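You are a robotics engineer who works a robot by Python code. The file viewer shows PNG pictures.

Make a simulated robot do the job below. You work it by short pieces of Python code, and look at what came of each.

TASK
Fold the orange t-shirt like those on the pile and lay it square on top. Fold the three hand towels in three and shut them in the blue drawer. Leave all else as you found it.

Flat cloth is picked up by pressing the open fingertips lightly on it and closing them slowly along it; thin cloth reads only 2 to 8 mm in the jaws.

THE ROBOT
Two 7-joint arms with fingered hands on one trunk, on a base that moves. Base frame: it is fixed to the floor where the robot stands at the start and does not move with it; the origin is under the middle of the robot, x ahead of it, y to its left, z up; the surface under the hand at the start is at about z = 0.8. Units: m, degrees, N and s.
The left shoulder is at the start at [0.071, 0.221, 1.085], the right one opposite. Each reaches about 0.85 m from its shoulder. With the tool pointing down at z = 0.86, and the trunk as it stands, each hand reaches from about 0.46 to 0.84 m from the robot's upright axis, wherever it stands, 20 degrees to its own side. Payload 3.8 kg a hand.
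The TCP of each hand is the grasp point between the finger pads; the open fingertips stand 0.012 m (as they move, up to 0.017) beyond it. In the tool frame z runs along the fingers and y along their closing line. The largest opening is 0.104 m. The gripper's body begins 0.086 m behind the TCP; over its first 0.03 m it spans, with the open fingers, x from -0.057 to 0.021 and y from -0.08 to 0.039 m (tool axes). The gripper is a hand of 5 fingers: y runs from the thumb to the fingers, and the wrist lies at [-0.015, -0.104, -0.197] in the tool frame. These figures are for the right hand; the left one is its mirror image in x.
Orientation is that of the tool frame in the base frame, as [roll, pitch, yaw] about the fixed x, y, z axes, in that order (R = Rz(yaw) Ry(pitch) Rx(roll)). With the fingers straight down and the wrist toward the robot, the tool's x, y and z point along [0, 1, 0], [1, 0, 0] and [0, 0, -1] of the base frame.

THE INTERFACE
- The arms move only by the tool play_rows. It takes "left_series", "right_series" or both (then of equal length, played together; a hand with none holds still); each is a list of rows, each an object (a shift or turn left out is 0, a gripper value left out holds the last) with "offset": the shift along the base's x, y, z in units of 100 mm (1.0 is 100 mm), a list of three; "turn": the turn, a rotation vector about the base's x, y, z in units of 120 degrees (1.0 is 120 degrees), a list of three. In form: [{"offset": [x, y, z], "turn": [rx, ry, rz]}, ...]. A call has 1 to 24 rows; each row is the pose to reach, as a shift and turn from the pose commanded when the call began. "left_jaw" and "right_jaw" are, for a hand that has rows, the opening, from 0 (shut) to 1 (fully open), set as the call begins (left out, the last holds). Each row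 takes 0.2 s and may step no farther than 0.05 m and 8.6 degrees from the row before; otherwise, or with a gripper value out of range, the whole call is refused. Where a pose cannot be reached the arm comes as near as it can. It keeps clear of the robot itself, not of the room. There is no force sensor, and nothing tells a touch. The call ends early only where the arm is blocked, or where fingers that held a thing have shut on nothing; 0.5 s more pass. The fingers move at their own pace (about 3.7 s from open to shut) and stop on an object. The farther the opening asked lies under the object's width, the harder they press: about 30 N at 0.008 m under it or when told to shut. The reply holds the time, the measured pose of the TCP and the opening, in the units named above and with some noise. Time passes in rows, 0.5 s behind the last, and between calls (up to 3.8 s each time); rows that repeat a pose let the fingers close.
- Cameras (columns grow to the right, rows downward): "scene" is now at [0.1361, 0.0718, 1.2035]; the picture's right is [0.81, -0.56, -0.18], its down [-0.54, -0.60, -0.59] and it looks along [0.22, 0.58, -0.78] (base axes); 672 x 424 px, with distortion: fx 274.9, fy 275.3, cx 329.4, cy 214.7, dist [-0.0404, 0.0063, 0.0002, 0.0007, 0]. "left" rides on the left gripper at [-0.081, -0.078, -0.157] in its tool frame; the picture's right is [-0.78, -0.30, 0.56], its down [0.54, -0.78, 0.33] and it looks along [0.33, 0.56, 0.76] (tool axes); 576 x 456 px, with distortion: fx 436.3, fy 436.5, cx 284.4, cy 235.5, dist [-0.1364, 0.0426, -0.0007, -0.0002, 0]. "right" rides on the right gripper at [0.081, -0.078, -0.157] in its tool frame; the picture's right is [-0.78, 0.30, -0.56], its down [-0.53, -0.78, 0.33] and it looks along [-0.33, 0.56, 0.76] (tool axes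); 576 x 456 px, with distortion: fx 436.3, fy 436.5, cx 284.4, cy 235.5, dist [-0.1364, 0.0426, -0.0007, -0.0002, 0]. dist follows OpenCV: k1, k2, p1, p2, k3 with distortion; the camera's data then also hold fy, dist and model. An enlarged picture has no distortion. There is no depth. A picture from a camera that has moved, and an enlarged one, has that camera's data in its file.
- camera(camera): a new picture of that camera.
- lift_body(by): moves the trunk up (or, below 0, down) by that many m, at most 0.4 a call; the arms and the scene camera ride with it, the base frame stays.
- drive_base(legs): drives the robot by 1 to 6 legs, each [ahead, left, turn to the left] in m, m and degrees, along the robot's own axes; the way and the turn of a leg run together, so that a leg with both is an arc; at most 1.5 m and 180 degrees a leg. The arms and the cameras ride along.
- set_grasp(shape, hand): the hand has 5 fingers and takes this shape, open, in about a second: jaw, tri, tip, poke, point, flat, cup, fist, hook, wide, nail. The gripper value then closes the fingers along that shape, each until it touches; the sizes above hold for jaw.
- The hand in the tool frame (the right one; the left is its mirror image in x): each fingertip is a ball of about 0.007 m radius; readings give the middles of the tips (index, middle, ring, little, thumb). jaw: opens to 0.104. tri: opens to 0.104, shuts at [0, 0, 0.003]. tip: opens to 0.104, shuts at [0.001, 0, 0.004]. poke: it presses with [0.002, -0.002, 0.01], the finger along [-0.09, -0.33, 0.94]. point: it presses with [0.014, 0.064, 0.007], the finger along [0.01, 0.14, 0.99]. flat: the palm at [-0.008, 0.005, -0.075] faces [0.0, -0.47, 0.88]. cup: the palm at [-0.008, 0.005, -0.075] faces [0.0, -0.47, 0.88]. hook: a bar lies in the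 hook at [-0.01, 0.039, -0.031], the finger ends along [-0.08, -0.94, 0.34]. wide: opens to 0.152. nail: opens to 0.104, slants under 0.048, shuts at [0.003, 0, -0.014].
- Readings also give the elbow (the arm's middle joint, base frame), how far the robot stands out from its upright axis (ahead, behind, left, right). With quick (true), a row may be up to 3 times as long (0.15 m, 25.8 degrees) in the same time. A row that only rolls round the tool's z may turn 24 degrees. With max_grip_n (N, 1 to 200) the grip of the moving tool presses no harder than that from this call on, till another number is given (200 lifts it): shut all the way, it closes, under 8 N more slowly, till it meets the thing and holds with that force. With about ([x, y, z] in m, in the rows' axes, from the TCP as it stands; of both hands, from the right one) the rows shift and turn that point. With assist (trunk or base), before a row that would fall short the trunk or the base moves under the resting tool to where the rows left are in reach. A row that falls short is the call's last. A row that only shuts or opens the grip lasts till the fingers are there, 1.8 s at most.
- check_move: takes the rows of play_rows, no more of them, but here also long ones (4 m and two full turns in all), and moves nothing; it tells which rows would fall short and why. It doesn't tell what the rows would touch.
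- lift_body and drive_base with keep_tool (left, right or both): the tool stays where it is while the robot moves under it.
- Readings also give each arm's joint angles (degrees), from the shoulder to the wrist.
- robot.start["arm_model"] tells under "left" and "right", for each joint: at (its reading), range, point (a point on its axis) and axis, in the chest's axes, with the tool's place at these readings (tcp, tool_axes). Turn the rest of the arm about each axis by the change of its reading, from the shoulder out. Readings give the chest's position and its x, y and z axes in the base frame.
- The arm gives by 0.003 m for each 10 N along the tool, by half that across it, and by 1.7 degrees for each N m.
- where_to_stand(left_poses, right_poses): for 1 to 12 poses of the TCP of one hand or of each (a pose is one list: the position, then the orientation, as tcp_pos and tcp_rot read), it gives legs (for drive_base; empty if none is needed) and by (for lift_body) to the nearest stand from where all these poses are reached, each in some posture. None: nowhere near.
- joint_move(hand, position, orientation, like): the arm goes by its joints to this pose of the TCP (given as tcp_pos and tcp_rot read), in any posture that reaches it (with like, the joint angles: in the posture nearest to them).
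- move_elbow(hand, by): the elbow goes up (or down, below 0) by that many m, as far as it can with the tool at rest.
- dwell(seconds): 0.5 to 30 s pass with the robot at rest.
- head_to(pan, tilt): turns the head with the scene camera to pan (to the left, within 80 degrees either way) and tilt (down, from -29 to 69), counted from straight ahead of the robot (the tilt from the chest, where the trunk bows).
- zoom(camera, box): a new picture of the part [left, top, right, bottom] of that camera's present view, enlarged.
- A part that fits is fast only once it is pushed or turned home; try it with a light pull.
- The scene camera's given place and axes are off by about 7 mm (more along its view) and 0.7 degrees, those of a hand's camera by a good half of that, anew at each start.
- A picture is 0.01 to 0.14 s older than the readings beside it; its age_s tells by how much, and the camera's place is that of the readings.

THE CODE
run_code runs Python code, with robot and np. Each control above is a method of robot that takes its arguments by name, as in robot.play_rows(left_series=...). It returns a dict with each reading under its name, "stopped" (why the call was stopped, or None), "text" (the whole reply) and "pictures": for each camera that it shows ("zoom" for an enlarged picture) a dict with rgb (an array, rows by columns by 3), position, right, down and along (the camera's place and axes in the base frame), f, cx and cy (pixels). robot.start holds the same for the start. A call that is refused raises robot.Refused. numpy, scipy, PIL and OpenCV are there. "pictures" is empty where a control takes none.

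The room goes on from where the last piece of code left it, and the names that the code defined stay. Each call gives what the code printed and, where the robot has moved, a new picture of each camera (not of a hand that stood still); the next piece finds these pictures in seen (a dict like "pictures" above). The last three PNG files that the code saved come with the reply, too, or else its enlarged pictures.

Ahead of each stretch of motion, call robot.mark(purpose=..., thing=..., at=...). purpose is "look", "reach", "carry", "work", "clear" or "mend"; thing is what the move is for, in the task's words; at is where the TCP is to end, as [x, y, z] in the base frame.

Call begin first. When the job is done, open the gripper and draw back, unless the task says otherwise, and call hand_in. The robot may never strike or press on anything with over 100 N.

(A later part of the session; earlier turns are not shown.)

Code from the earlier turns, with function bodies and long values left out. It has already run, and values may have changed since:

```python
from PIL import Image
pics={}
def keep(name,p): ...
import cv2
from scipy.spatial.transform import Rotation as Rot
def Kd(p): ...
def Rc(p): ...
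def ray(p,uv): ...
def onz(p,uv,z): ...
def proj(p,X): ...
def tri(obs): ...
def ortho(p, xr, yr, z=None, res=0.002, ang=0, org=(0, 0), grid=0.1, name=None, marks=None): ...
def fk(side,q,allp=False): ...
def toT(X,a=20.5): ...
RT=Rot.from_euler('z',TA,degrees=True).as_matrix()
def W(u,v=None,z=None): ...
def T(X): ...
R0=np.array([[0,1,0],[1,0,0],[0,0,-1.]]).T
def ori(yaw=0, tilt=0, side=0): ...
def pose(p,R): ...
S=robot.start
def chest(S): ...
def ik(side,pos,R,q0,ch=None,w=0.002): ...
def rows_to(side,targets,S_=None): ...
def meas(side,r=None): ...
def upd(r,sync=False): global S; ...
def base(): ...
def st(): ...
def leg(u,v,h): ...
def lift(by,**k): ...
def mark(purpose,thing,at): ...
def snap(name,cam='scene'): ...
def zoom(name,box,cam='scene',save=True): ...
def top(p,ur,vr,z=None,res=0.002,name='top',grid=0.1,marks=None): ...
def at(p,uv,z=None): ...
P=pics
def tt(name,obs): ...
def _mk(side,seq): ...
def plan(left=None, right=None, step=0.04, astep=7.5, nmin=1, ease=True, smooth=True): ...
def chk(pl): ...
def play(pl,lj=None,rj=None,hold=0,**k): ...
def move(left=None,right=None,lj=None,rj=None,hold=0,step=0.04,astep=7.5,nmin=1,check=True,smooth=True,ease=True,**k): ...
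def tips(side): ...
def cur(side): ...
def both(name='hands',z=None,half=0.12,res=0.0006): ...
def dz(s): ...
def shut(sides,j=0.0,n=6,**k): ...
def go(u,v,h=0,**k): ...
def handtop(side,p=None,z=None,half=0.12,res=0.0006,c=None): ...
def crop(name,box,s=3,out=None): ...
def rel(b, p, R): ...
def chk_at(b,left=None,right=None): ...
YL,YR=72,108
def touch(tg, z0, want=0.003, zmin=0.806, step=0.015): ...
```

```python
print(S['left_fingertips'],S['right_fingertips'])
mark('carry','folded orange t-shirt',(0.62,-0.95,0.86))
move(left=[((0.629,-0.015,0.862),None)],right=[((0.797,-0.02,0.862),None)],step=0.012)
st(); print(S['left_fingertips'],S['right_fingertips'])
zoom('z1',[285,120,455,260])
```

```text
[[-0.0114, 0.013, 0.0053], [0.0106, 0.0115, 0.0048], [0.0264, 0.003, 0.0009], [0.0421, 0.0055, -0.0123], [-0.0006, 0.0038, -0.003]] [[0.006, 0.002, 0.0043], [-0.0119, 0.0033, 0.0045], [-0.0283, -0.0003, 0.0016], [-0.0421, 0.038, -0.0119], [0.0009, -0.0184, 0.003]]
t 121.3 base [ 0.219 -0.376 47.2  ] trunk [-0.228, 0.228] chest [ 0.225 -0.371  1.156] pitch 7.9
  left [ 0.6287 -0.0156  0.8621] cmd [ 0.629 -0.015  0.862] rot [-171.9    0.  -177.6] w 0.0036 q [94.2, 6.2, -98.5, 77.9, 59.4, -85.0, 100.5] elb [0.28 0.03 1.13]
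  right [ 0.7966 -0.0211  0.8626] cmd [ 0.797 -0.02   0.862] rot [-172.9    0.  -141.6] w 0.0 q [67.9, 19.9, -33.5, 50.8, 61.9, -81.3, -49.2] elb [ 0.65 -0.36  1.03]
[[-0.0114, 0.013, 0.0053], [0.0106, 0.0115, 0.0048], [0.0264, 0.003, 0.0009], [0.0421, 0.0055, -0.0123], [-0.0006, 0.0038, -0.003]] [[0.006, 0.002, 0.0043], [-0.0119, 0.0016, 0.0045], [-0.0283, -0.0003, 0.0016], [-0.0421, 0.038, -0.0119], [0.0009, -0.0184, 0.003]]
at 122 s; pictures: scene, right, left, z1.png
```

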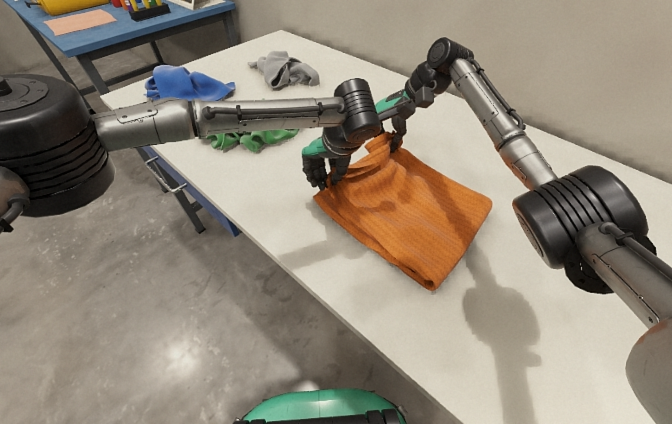

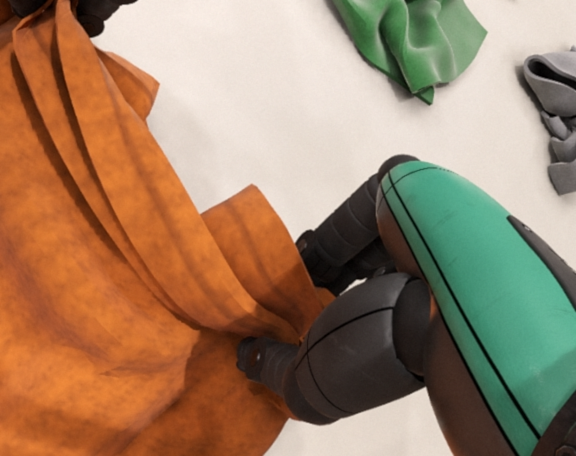

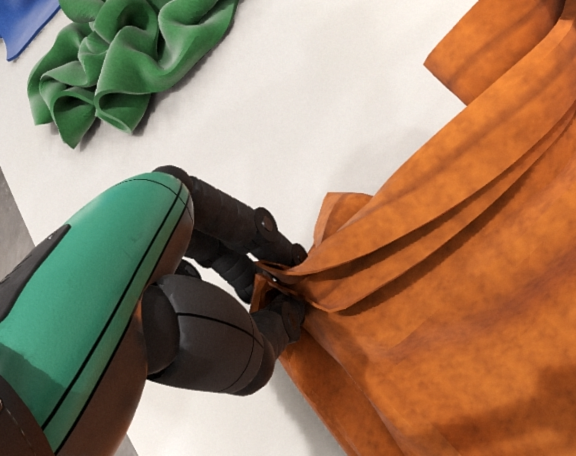

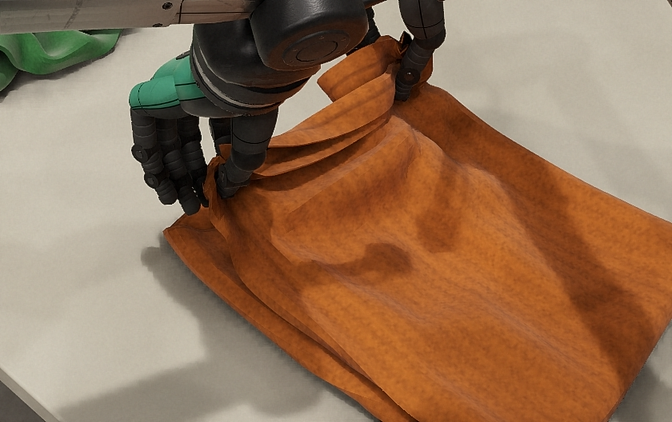

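```python
move(left=[((0.629,-0.04,0.925),None)],right=[((0.797,-0.045,0.925),None)],step=0.015)
st(); print(S['left_fingertips'],S['right_fingertips'])
zoom('z1',[285,110,505,300])
```

```text
t 123.2 base [ 0.219 -0.376 47.2  ] trunk [-0.228, 0.228] chest [ 0.225 -0.37   1.155] pitch 7.9
  left [ 0.6292 -0.0405  0.9249] cmd [ 0.629 -0.04   0.925] rot [-171.8    0.1 -177.6] w 0.0036 q [99.6, 5.2, -94.3, 81.2, 64.0, -91.7, 101.2] elb [0.29 0.02 1.16]
  right [ 0.7968 -0.0453  0.9249] cmd [ 0.797 -0.045  0.925] rot [-173.     0.  -141.6] w 0.0 q [68.7, 24.8, -31.0, 61.4, 63.6, -89.4, -43.8] elb [ 0.66 -0.38  1.04]
[[-0.0114, 0.013, 0.0053], [0.0106, 0.0115, 0.0048], [0.0264, 0.003, 0.0009], [0.0421, 0.0055, -0.0123], [-0.0006, 0.0038, -0.003]] [[0.006, 0.002, 0.0043], [-0.0119, 0.0016, 0.0045], [-0.0283, -0.0003, 0.0016], [-0.0421, 0.038, -0.0119], [0.0009, -0.0184, 0.003]]
at 124 s; pictures: scene, right, left, z1.png
```

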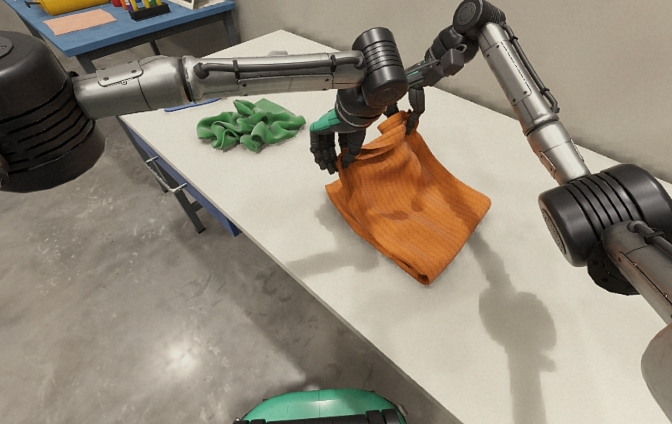

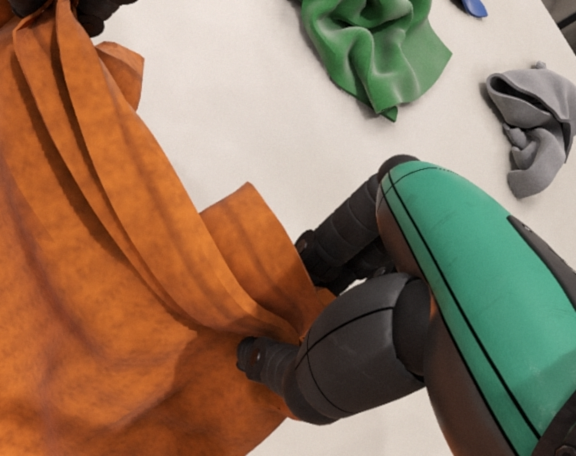

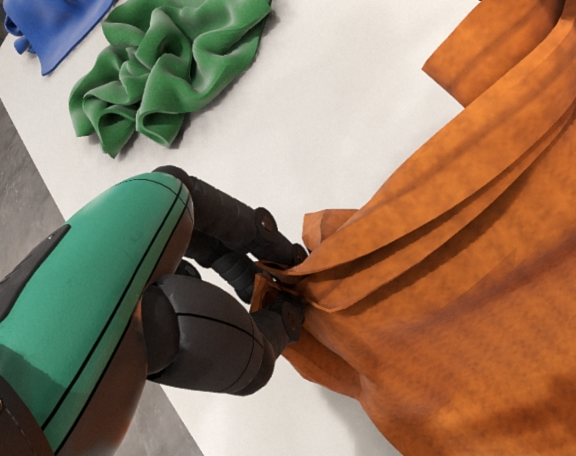

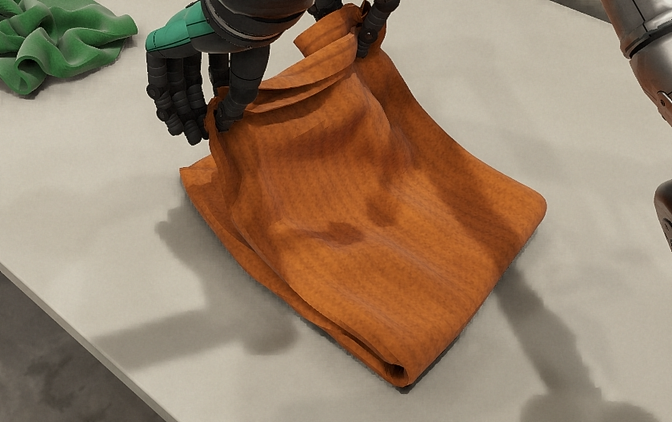

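```python
move(left=[((0.629,-0.09,0.985),ori(YL,-2))],right=[((0.797,-0.095,0.985),ori(YR,-2))],step=0.02)
lift(0.21); st()
print(S['left_fingertips'],S['right_fingertips'])
```

```text
t 133.5 base [ 0.219 -0.376 47.2  ] trunk [-0.438, 0.018] chest [ 0.199 -0.399  1.369] pitch 0.1
  left [ 0.6292 -0.0901  1.1933] cmd [ 0.6292 -0.0901  1.1933] rot [-178.1    0.  -177.5] w 0.0029 q [74.0, -6.2, -67.5, 76.4, 30.2, -111.0, 87.3] elb [ 0.29 -0.05  1.3 ]
  right [ 0.7972 -0.0957  1.1927] cmd [ 0.7972 -0.0957  1.1927] rot [-177.7    0.1 -141.5] w 0.0 q [62.2, 25.4, -21.3, 61.0, 62.8, -94.8, -47.8] elb [ 0.64 -0.41  1.27]
[[-0.0106, 0.012, 0.0054], [0.0135, 0.0104, 0.0052], [0.0264, 0.003, 0.0009], [0.0417, 0.0045, -0.0126], [0.0002, 0.0049, -0.0032]] [[0.006, 0.002, 0.0043], [-0.0119, 0.0016, 0.0045], [-0.0283, -0.0003, 0.0016], [-0.0421, 0.038, -0.0119], [0.0007, -0.0172, 0.0039]]
at 134 s; pictures: scene, right, left
```

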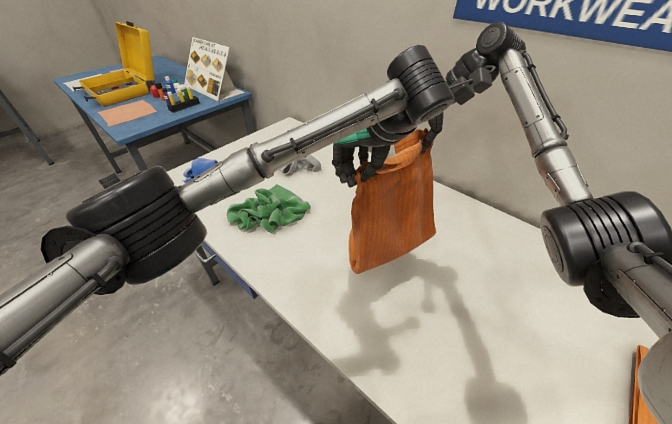

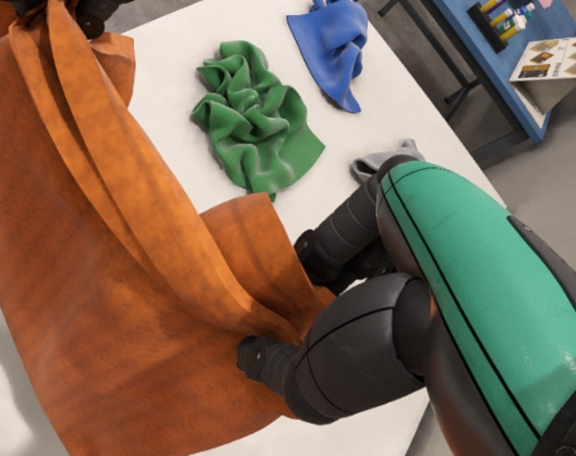

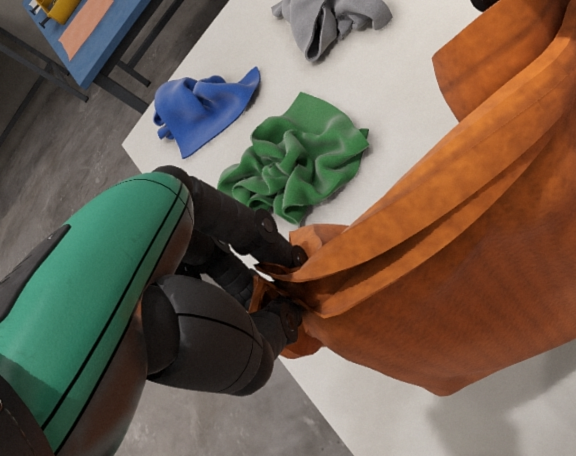

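```python
pics['r19']=seen['right'];pics['l19']=seen['left'];pics['s19']=seen['scene']
def onplane(p,uv,p0,n):
    v=ray(p,uv); o=np.array(p['position']); n=RT@np.array(n,float); t=((W(p0)-o)@n)/(v@n); return T(o+v*t[:,None])
print(onplane(P['s19'],[(356,274),(436,232),(352,205),(433,165)],(0.7,-0.092,1),(0,1,0)).round(3))
r=robot.drive_base(legs=[leg(0.22,-0.86,0)]); upd(r,True); st()
zoom('z1',[230,150,560,400])
```

```text
[[ 0.64  -0.092  0.851]
 [ 1.367 -0.092  0.411]
 [ 0.596 -0.092  1.14 ]
 [ 0.984 -0.092  1.033]]
STOPPED: stopped in leg 1: the robot was blocked (the scanner: something stands in the base's way); the commanded pose is now the measured one
t 138.0 base [ 0.227 -0.395 45.5  ] trunk [-0.439, 0.018] chest [ 0.206 -0.419  1.369] pitch 0.1
  left [ 0.648  -0.1258  1.1952] cmd [ 0.648  -0.1258  1.1952] rot [-178.2    0.  -179.6] w 0.0029 q [74.2, -6.2, -67.4, 76.4, 30.3, -111.2, 87.3] elb [ 0.32 -0.08  1.3 ]
  right [ 0.8158 -0.1371  1.1947] cmd [ 0.8158 -0.1371  1.1947] rot [-177.8    0.1 -143.6] w 0.0 q [62.5, 25.4, -21.3, 60.8, 62.8, -94.9, -47.8] elb [ 0.65 -0.45  1.27]
at 139 s; pictures: scene, right, left, z1.png
```

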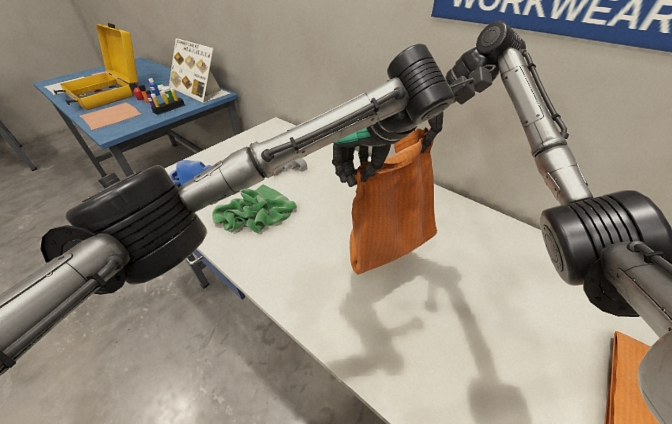

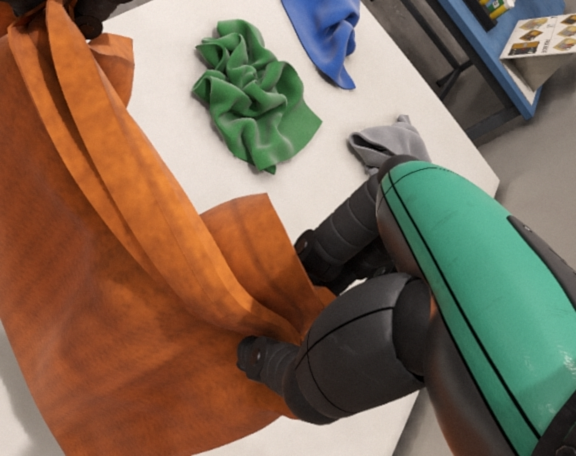

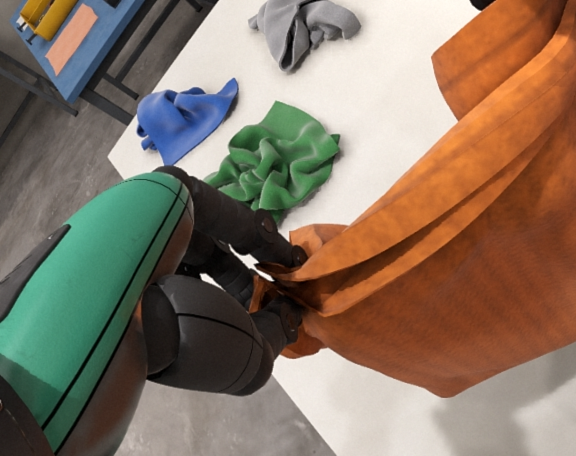

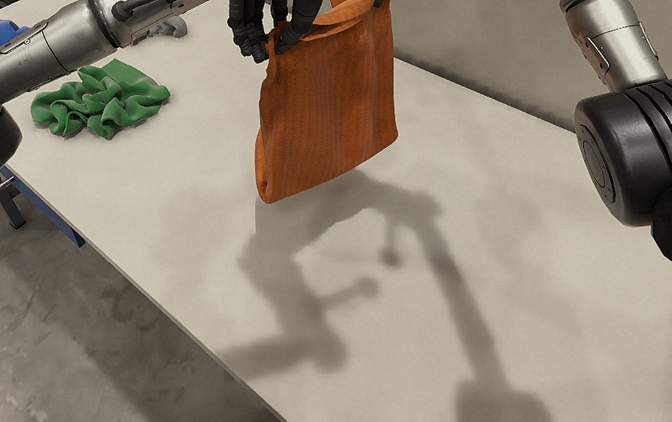

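```python
def pair(cu,cv,z,yaw,tilt,half=0.084,splay=18):
    a=np.radians(yaw); l=np.array([-np.sin(a),np.cos(a),0])*half; c=np.array([cu,cv,z])
    Rz=Rot.from_euler('z',yaw,degrees=True).as_matrix()
    def o(sp): return RT@Rz@Rot.from_euler('y',-tilt,degrees=True).as_matrix()@Rot.from_euler('z',sp,degrees=True).as_matrix()@R0
    return (c+l,o(-splay)),(c-l,o(splay))
def pmove(ws,**k):
    L,Rr=zip(*[pair(*w) for w in ws]); return move(left=list(L),right=list(Rr),**k)
b=base(); h=b[2]; c0=(cur('left')+cur('right'))/2
c1=np.array([b[0]+0.6*np.cos(np.radians(h)),b[1]+0.6*np.sin(np.radians(h))])
ws=[(*(c0[:2]+(c1-c0[:2])*f),1.195+0.015*f,88+(h-88)*f,22*f) for f in (0.25,0.5,0.75,1)]
mark('carry','folded orange t-shirt',(0.66,-0.95,0.86))
pmove(ws,step=0.025,astep=5); st()
lift(-0.14,keep_tool='both'); st()
```

```text
t 141.7 base [ 0.227 -0.395 45.5  ] trunk [-0.439, 0.018] chest [ 0.207 -0.419  1.369] pitch 0.1
  left [0.5874 0.0917 1.2102] cmd [0.5874 0.092  1.21  ] rot [158.8  -6.4 139. ] w 0.0029 q [74.9, 41.8, -73.4, 101.9, 35.3, -58.7, 47.4] elb [0.12 0.05 1.32]
  right [ 0.7071 -0.0262  1.2103] cmd [ 0.7072 -0.0257  1.21  ] rot [158.8   6.8 172.7] w 0.0 q [41.7, 15.8, -28.6, 101.3, 15.4, -74.2, 13.8] elb [ 0.58 -0.44  1.17]
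t 144.8 base [ 0.227 -0.395 45.5  ] trunk [-0.299, 0.158] chest [ 0.219 -0.406  1.229] pitch 3.8
  left [0.5867 0.0919 1.2106] cmd [0.5867 0.0919 1.2106] rot [159.   -6.7 139. ] w 0.0029 q [91.3, 39.5, -65.3, 101.3, 50.0, -72.4, 39.3] elb [0.14 0.07 1.23]
  right [ 0.7071 -0.0257  1.2114] cmd [ 0.7071 -0.0257  1.2114] rot [158.8   6.9 172.7] w 0.0 q [62.7, 11.3, -24.4, 100.7, 20.7, -92.0, 11.9] elb [ 0.62 -0.38  1.1 ]
at 145 s; pictures: scene, right, left
```

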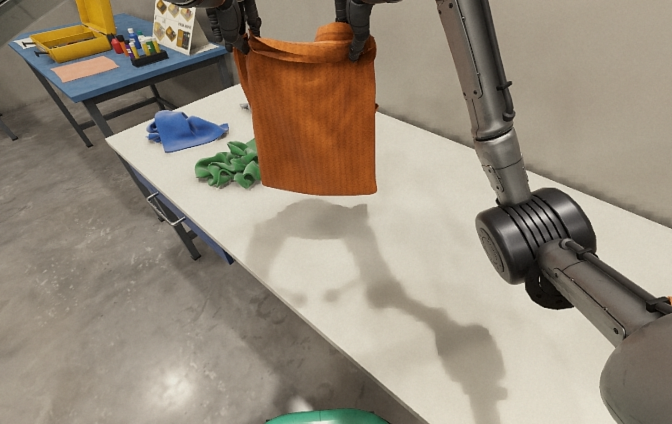

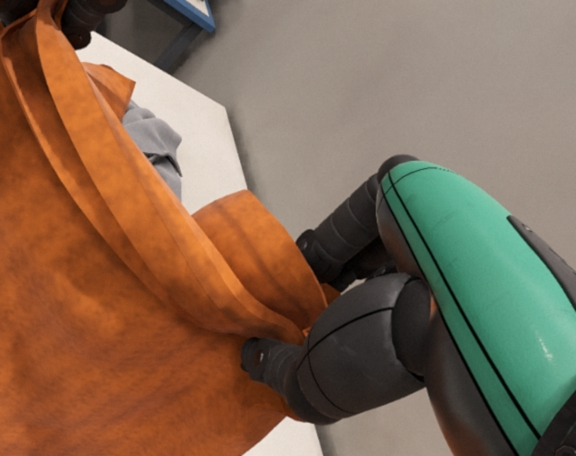

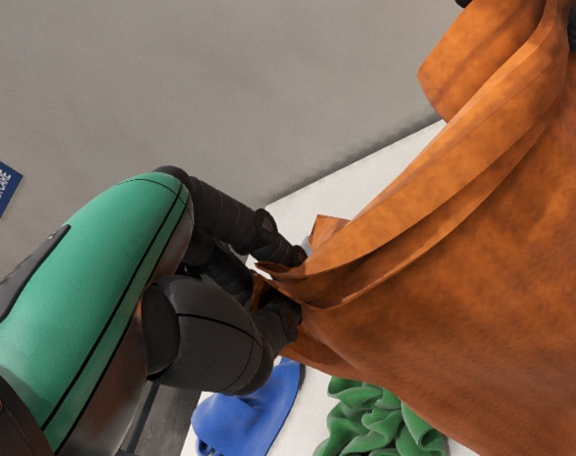

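```python
pics['s20']=seen['scene']
c=(cur('left')+cur('right'))/2; n=(np.cos(np.radians(45.5)),np.sin(np.radians(45.5)),0)
q=onplane(P['s20'],[(262,186),(376,193),(237,55),(376,42)],c,n); print(q.round(3), np.linalg.norm(q[0]-q[1]))
def legs(ws):
    b=base(); out=[]
    for u,v,h in ws:
        th=np.radians(h-b[2]); d=np.array([u-b[0],v-b[1]]); a=np.radians(b[2])+th/2
        l=np.array([np.cos(a)*d[0]+np.sin(a)*d[1],-np.sin(a)*d[0]+np.cos(a)*d[1]])/np.sinc(th/2/np.pi)
        out.append([float(l[0]),float(l[1]),float(h-b[2])]); b=np.array([u,v,h])
    return out
def gos(ws,**k):
    r=robot.drive_base(legs=legs(ws),**k); upd(r,True)
    if r.get('stopped'): st(); raise RuntimeError(r['stopped'])
    return r
gos([(0.16,-0.6,45.5),(0.20,-0.86,0)]); st()
p=snap('s21')
zoom('z1',[220,20,460,330])
top(p,(0.5,1.1),(-1.15,-0.6),z=0.818,res=0.001,grid=0.05)
```

```text
[[ 0.574  0.104  0.91 ]
 [ 0.773 -0.091  0.864]
 [ 0.581  0.098  1.194]
 [ 0.741 -0.059  1.208]] 0.2822039360880819
t 150.2 base [ 0.203 -0.864  0.   ] trunk [-0.301, 0.156] chest [ 0.188 -0.861  1.229] pitch 3.7
  left [ 0.8006 -0.7728  1.2103] cmd [ 0.8006 -0.7728  1.2103] rot [158.9  -6.8  93.7] w 0.0029 q [91.2, 39.5, -65.3, 101.3, 49.9, -72.4, 39.3] elb [ 0.47 -0.47  1.23]
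  right [ 0.8015 -0.9409  1.2099] cmd [ 0.8015 -0.9409  1.2099] rot [158.8   6.8 127.4] w 0.0 q [62.5, 11.4, -24.5, 100.7, 20.6, -91.9, 11.9] elb [ 0.49 -1.13  1.1 ]
at 151 s; pictures: scene, right, left, z1.png, top.png
```

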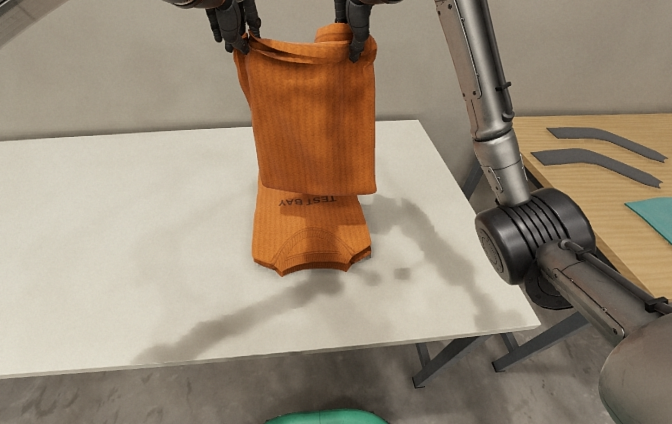

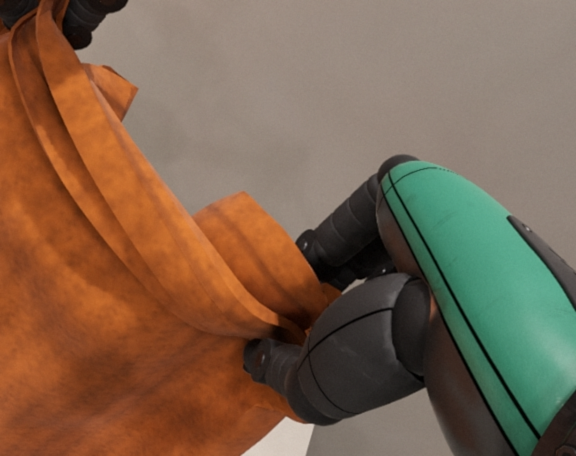

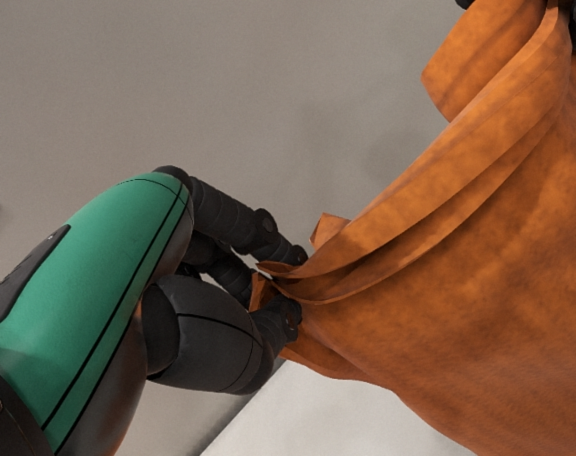

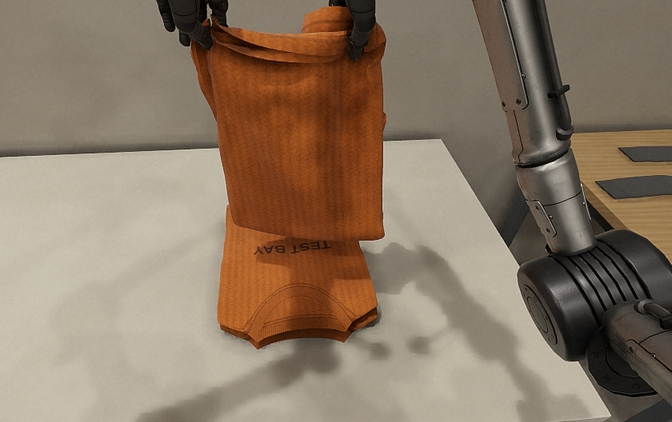

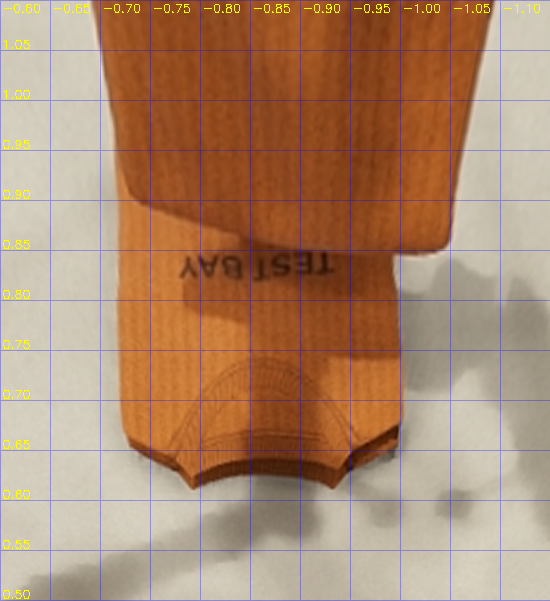

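```python
def pmove2(ws,**k):
    L=[];Rr=[]
    for (cu,cv,z,tilt,du,dzz) in ws:
        (pl,Rl),(pr,Rq)=pair(cu,cv,z,0,tilt); d=np.array([du,0,dzz])/2
        L.append((pl+d,Rl));Rr.append((pr-d,Rq))
    return move(left=L,right=Rr,**k)
pmove2([(0.90,-0.857,1.205,24,0,-0.014),(0.975,-0.857,1.175,25,0,-0.018)],step=0.02,hold=2); st()
p=snap('s22')
zoom('z1',[220,40,440,290])
q=onplane(P['s22'],[(275,165),(355,168)],(0.975,-0.857,1),(1,0,0)); print(q.round(3))
top(p,(0.5,1.1),(-1.15,-0.6),z=0.82,res=0.001,grid=0.05)
```

```text
t 156.2 base [ 0.203 -0.864  0.   ] trunk [-0.301, 0.156] chest [ 0.189 -0.86   1.229] pitch 3.8
  left [ 0.9755 -0.7717  1.1652] cmd [ 0.975 -0.773  1.166] rot [156.2  -7.4  93.9] w 0.0029 q [91.6, 15.4, -66.9, 48.7, 51.2, -47.6, 15.8] elb [ 0.52 -0.59  1.23]
  right [ 0.9752 -0.9401  1.1847] cmd [ 0.975 -0.941  1.184] rot [156.2   7.8 126.9] w 0.0 q [83.2, 5.2, -35.4, 46.5, 28.9, -56.6, 3.1] elb [ 0.52 -1.09  1.2 ]
[[ 0.975 -0.766  0.832]
 [ 0.975 -1.009  0.805]]
at 157 s; pictures: scene, right, left, z1.png, top.png
```

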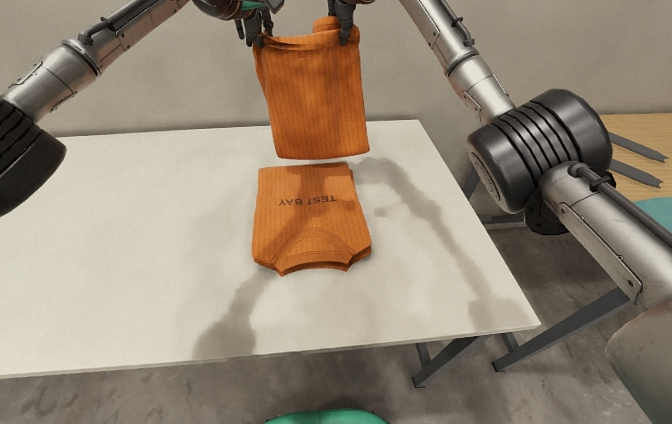

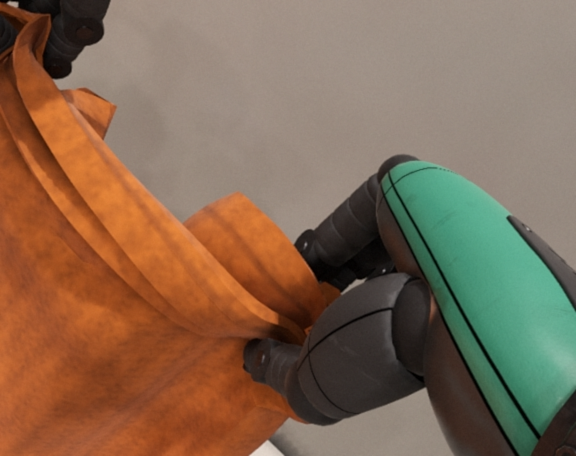

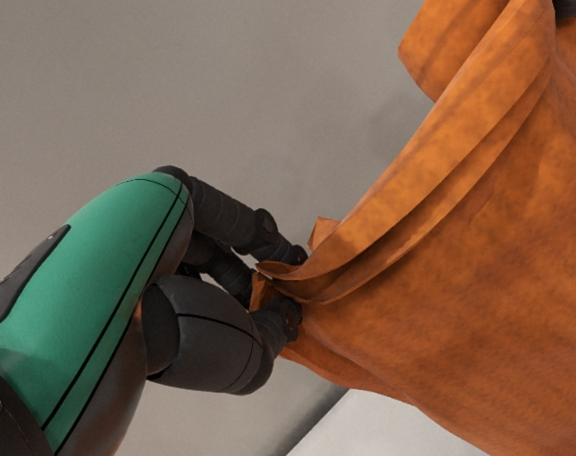

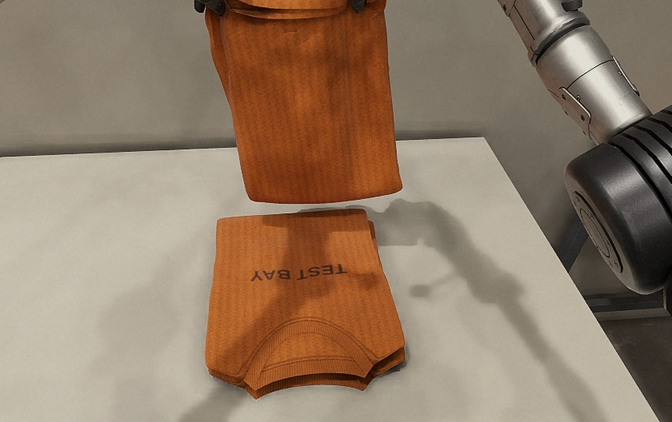

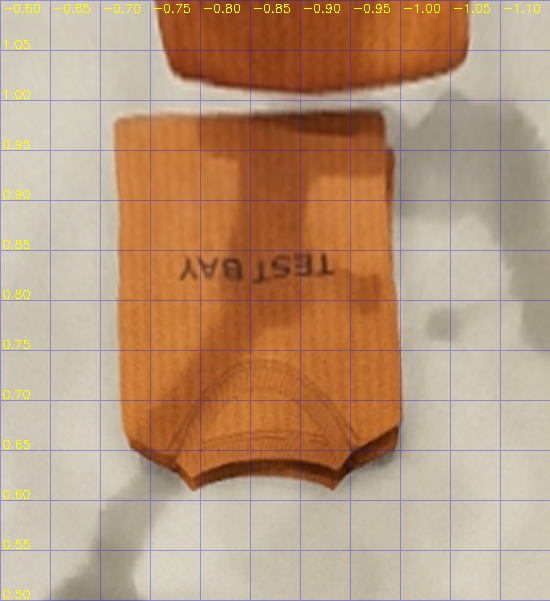

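```python
def front(p,u,vr,zr,res=0.001,name='front',grid=0.05,marks=None):
    zs=np.arange(zr[1],zr[0],-res); vs=np.arange(vr[1],vr[0],-res)
    Z,V=np.meshgrid(zs,vs,indexing='ij'); X=np.stack([np.full_like(Z,u),V,Z],-1)@RT.T
    uv=proj(p,X.reshape(-1,3)).reshape(Z.shape+(2,)).astype(np.float32)
    im=cv2.remap(np.ascontiguousarray(p['rgb']),uv[...,0],uv[...,1],cv2.INTER_CUBIC); ov=im.copy()
    for z in np.arange(np.ceil(zr[0]/grid)*grid,zr[1],grid):
        i=int(round((zr[1]-z)/res)); cv2.line(ov,(0,i),(im.shape[1],i),(0,0,255),1)
        for o in (im,ov): cv2.putText(o,'%.2f'%z,(2,i-2),0,0.4,(255,255,0),1)
    for v in np.arange(np.ceil(vr[0]/grid)*grid,vr[1],grid):
        j=int(round((vr[1]-v)/res)); cv2.line(ov,(j,0),(j,im.shape[0]),(0,0,255),1)
        for o in (im,ov): cv2.putText(o,'%.2f'%v,(j+2,12),0,0.35,(255,255,0),1)
    im=cv2.addWeighted(im,0.7,ov,0.3,0)
    if marks is not None:
        for m in marks: cv2.circle(im,(int(round((vr[1]-m[1])/res)),int(round((zr[1]-m[2])/res))),3,(255,0,255),-1)
    if name: Image.fromarray(im).save(name+'.png')
    return im
a=front(P['s22'],0.965,(-1.1,-0.65),(0.75,1.25),name=None,marks=np.vstack([tips('left'),tips('right')]))
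b=front(P['s21'],0.79,(-1.1,-0.65),(0.75,1.25),name=None)
Image.fromarray(np.hstack([a,b])).save('front.png')
print(T(P['s22']['position']))
```

```text
[ 0.31368684 -0.86729795  1.3519    ]
at 157 s; pictures: front.png
```

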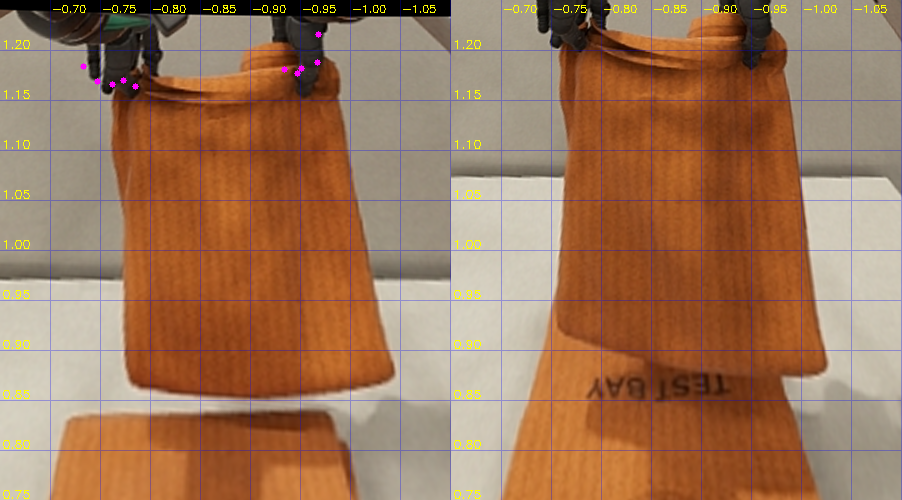

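```python
pmove2([(0.982,-0.822,1.168,25,-0.012,0.003)],step=0.012,hold=2)
pmove2([(0.975,-0.823,1.145,25,-0.012,0.003),(0.935,-0.827,1.118,25,-0.010,0.002),(0.87,-0.835,1.058,25,-0.006,0.0)],step=0.018); st()
p=snap('s23')
zoom('z1',[220,40,440,290])
```

```text
t 162.0 base [ 0.203 -0.864  0.   ] trunk [-0.301, 0.156] chest [ 0.188 -0.86   1.229] pitch 3.8
  left [ 0.8671 -0.7498  1.0582] cmd [ 0.867 -0.751  1.058] rot [156.1  -7.5  93.9] w 0.0014 q [75.4, 39.2, -70.4, 91.8, 33.3, -51.2, 41.3] elb [ 0.46 -0.48  1.16]
  right [ 0.872  -0.918   1.0586] cmd [ 0.873 -0.919  1.058] rot [156.1   7.6 126.9] w 0.0 q [55.1, 17.5, -39.6, 87.5, 17.1, -62.6, 20.8] elb [ 0.46 -1.15  1.07]
at 163 s; pictures: scene, right, left, z1.png
```

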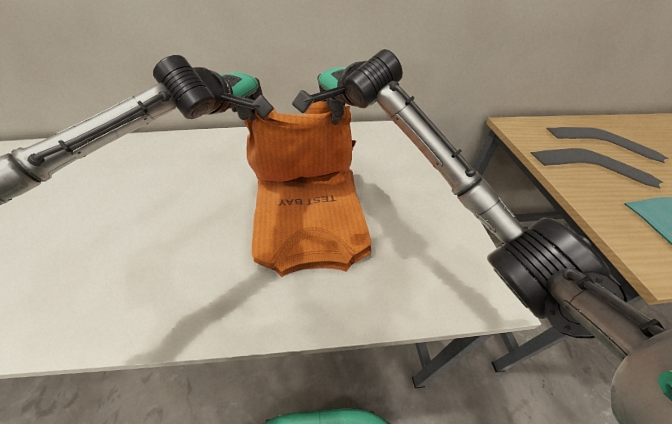

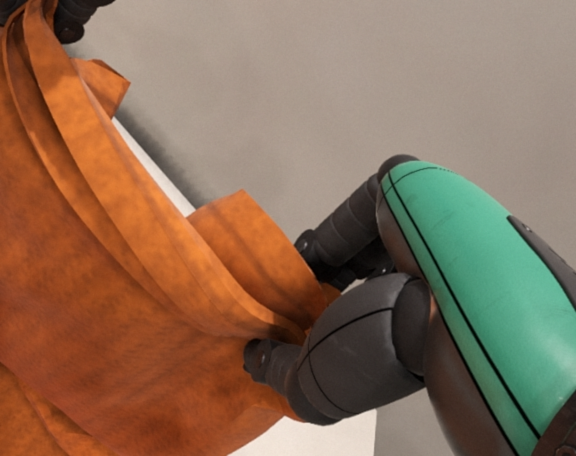

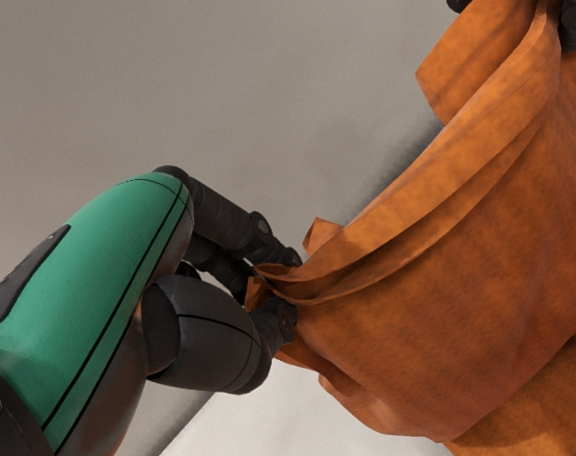

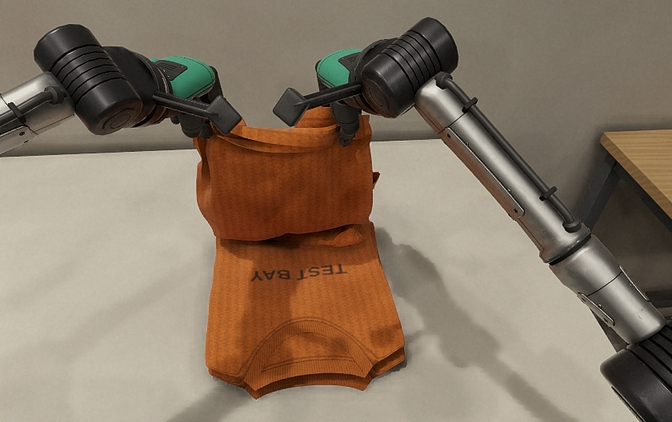

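```python
zoom('z1',[240,130,380,218])
zoom('z2',[280,230,576,456],'left'); zoom('z3',[0,230,300,456],'right')
```

```text
at 163 s; pictures: z1.png, z2.png, z3.png
```

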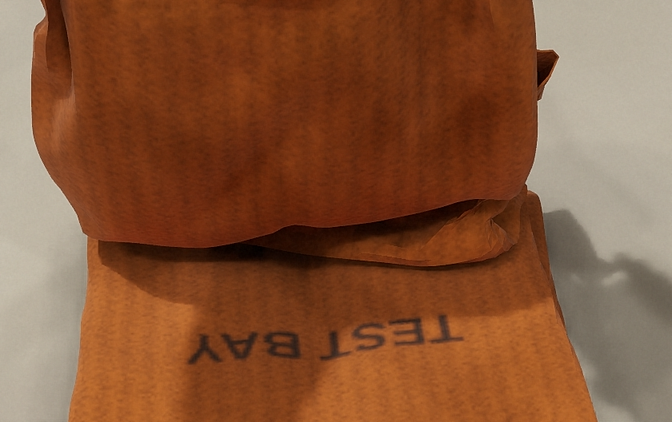

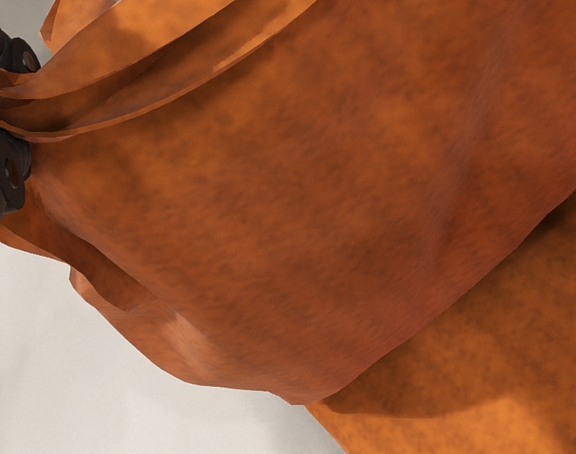

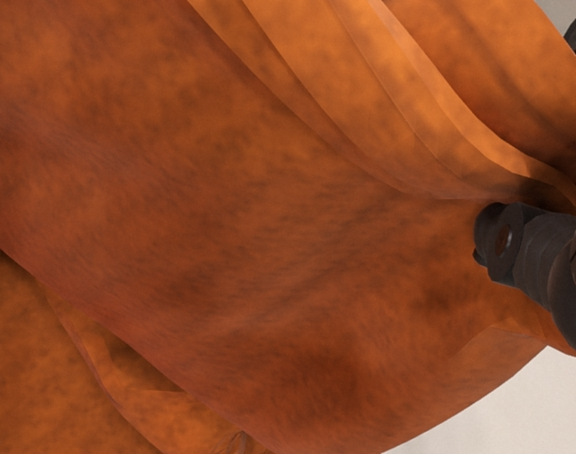

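```python
mark('mend','folded orange t-shirt',(1.03,-0.91,1.18))
pmove2([(0.93,-0.83,1.15,30,-0.012,0.0),(1.0,-0.826,1.205,36,-0.016,0.0),(1.03,-0.826,1.185,38,-0.02,0.0)],step=0.025,hold=4); st()
p=snap('s24')
zoom('z1',[220,20,420,220])
```

```text
Traceback (most recent call last):
  File "code56", line 3, in <module>
    pmove2([(0.93,-0.83,1.15,30,-0.012,0.0),(1.0,-0.826,1.205,36,-0.016,0.0),(1.03,-0.826,1.185,38,-0.02,0.0)],step=0.025,hold=4); st()
    ~~~~~~^^^^^^^^^^^^^^^^^^^^^^^^^^^^^^^^^^^^^^^^^^^^^^^^^^^^^^^^^^^^^^^^^^^^^^^^^^^^^^^^^^^^^^^^^^^^^^^^^^^^^^^^^^^^^^^^^^^^^^^
  File "code52", line 7, in pmove2
    return move(left=L,right=Rr,**k)
  File "code12", line 63, in move
    if 'short' in c: raise RuntimeError(c)
                     ^^^^^^^^^^^^^^^^^^^^^
RuntimeError: right hand would fall short: row 10 (row 10: the arm is stretched; short by 0.011 m and 0.0 degrees; the last pose is in reach with the trunk moved by -0.05 m; with assist the robot looks for a place from which the rows are in reach)
at 163 s; pictures: scene
```

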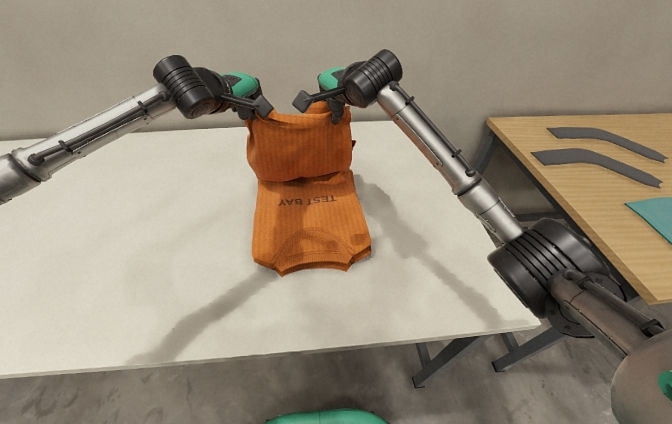

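```python
pmove2([(0.93,-0.83,1.15,31,-0.012,0.0),(0.995,-0.826,1.205,38,-0.016,0.0),(1.02,-0.826,1.188,41,-0.02,0.0)],step=0.025,hold=4); st()
p=snap('s24')
zoom('z1',[220,20,420,220])
front(P['s24'],1.01,(-1.1,-0.65),(0.75,1.25),marks=np.vstack([tips('left'),tips('right')]));
```

```text
t 165.8 base [ 0.203 -0.864  0.   ] trunk [-0.301, 0.156] chest [ 0.188 -0.859  1.23 ] pitch 3.8
  left [ 1.0104 -0.7409  1.1876] cmd [ 1.01  -0.742  1.188] rot [140.5 -11.5  96.4] w 0.0014 q [88.1, 19.5, -66.8, 50.7, 38.7, -30.9, 21.5] elb [ 0.51 -0.57  1.21]
  right [ 1.0286 -0.9093  1.1884] cmd [ 1.03  -0.91   1.188] rot [140.7  11.8 124.2] w 0.0 q [85.8, -2.4, -37.2, 29.5, 20.1, -30.5, 5.7] elb [ 0.52 -1.05  1.21]
at 167 s; pictures: scene, right, left, z1.png, front.png
```

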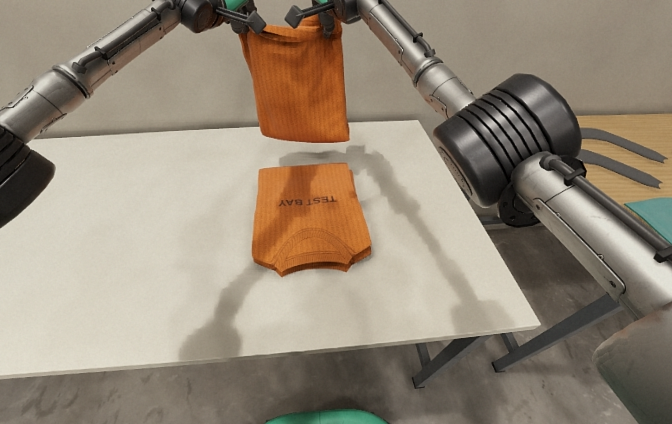

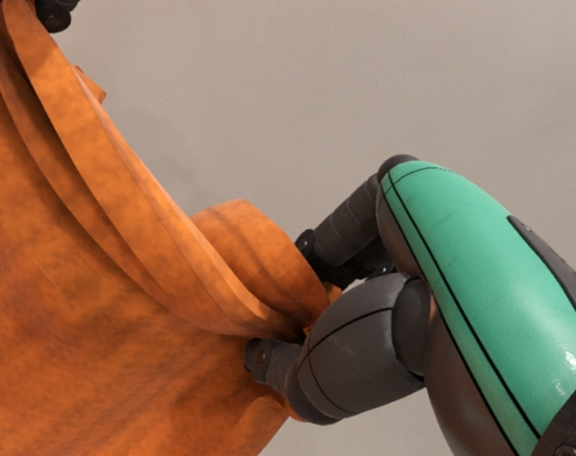

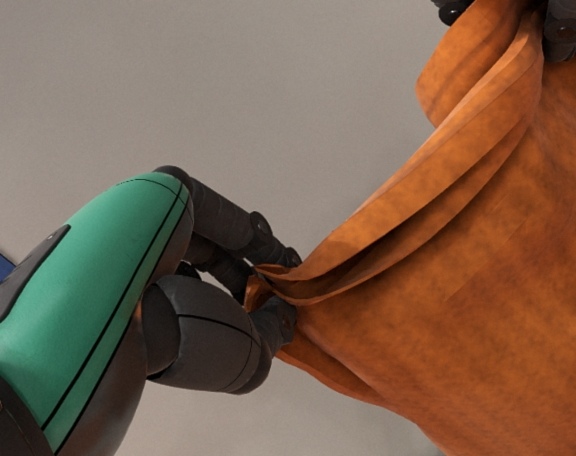

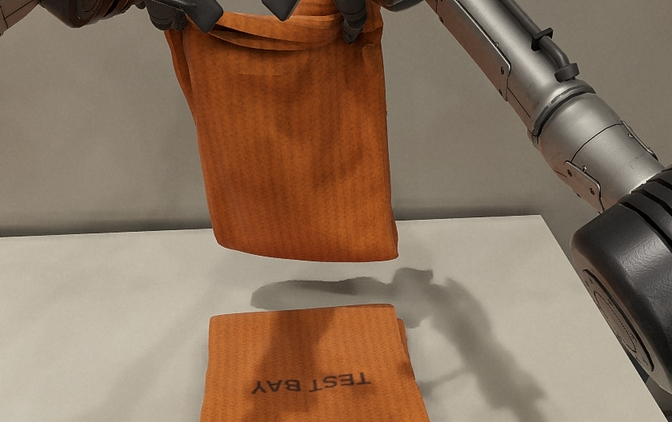

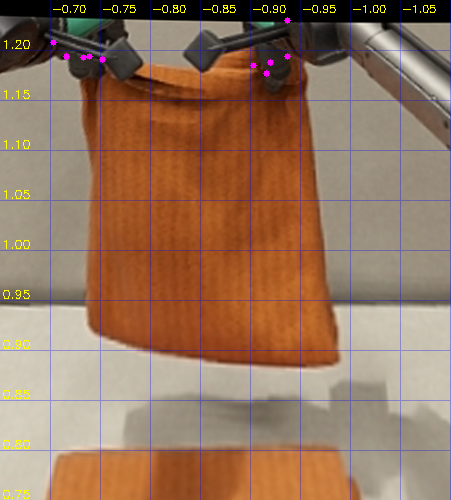

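```python
mark('carry','folded orange t-shirt',(0.66,-0.945,0.86))
pmove2([(1.02,-0.802,1.16,41,-0.02,-0.010)],step=0.012,hold=1)
pmove2([(0.985,-0.803,1.138,40,-0.018,-0.010),(0.93,-0.812,1.105,37,-0.012,-0.008),(0.86,-0.826,1.055,33,-0.004,-0.005)],step=0.018); st()
p=snap('s25')
zoom('z1',[240,110,380,218])
```

```text
t 172.5 base [ 0.203 -0.864  0.   ] trunk [-0.301, 0.156] chest [ 0.188 -0.86   1.23 ] pitch 3.8
  left [ 0.8582 -0.7404  1.0526] cmd [ 0.858  -0.742   1.0525] rot [148.6  -9.8  95. ] w 0.0014 q [66.6, 42.4, -65.3, 98.3, 19.3, -48.0, 46.1] elb [ 0.44 -0.46  1.13]
  right [ 0.8611 -0.9093  1.0584] cmd [ 0.862  -0.91    1.0575] rot [148.3   9.7 125.6] w 0.0 q [56.7, 25.4, -51.1, 94.1, 10.7, -56.2, 35.7] elb [ 0.46 -1.19  1.08]
at 173 s; pictures: scene, right, left, z1.png
```

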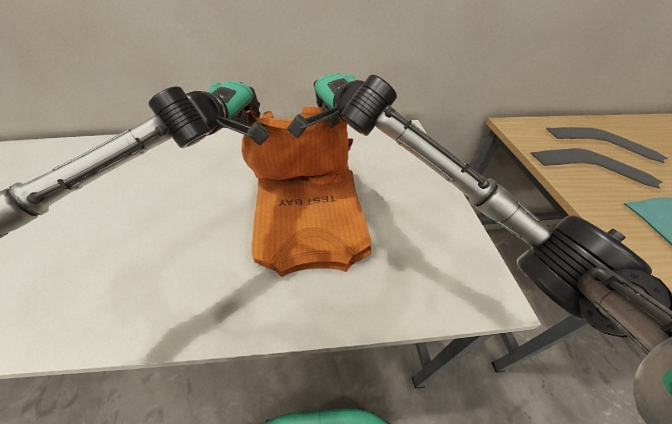

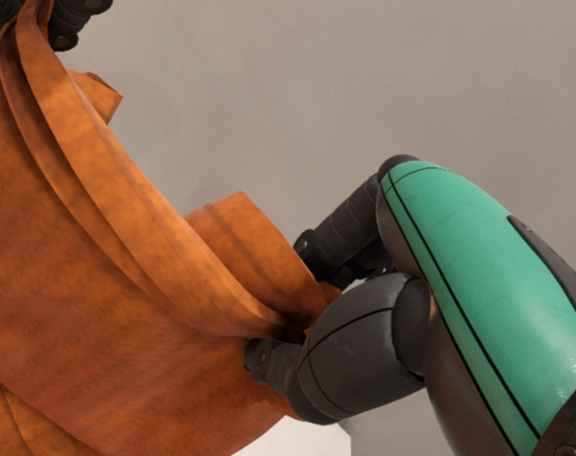

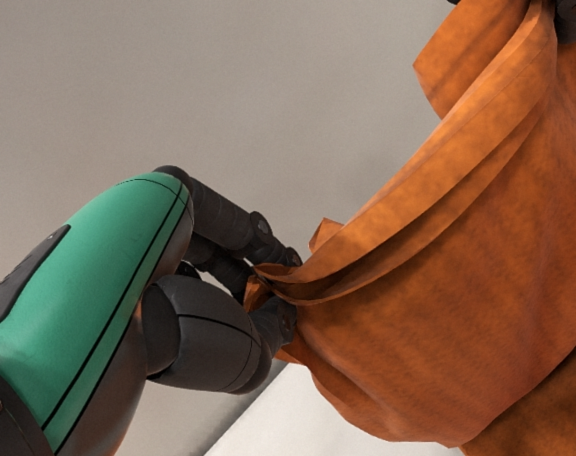

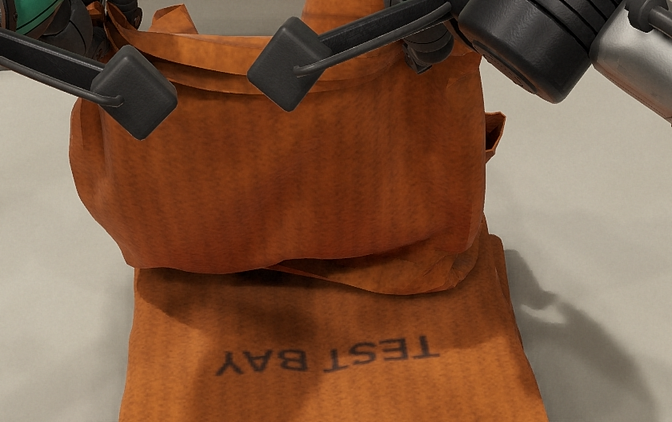

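```python
pmove2([(0.80,-0.838,1.03,30,0.0,-0.002),(0.745,-0.848,0.985,27,0.002,0.0)],step=0.018); st()
p=snap('s26')
zoom('z1',[230,110,400,290])
```

```text
t 175.3 base [ 0.203 -0.864  0.   ] trunk [-0.301, 0.156] chest [ 0.188 -0.86   1.23 ] pitch 3.8
  left [ 0.7456 -0.7627  0.985 ] cmd [ 0.746 -0.764  0.985] rot [154.1  -8.2  94.3] w 0.0014 q [55.5, 49.2, -67.6, 118.6, 10.2, -59.0, 57.0] elb [ 0.4  -0.44  1.11]
  right [ 0.7431 -0.9314  0.9854] cmd [ 0.744 -0.932  0.985] rot [154.3   8.1 126.4] w 0.0 q [40.7, 38.2, -51.5, 117.7, 6.4, -63.7, 43.8] elb [ 0.39 -1.24  1.04]
at 176 s; pictures: scene, right, left, z1.png
```

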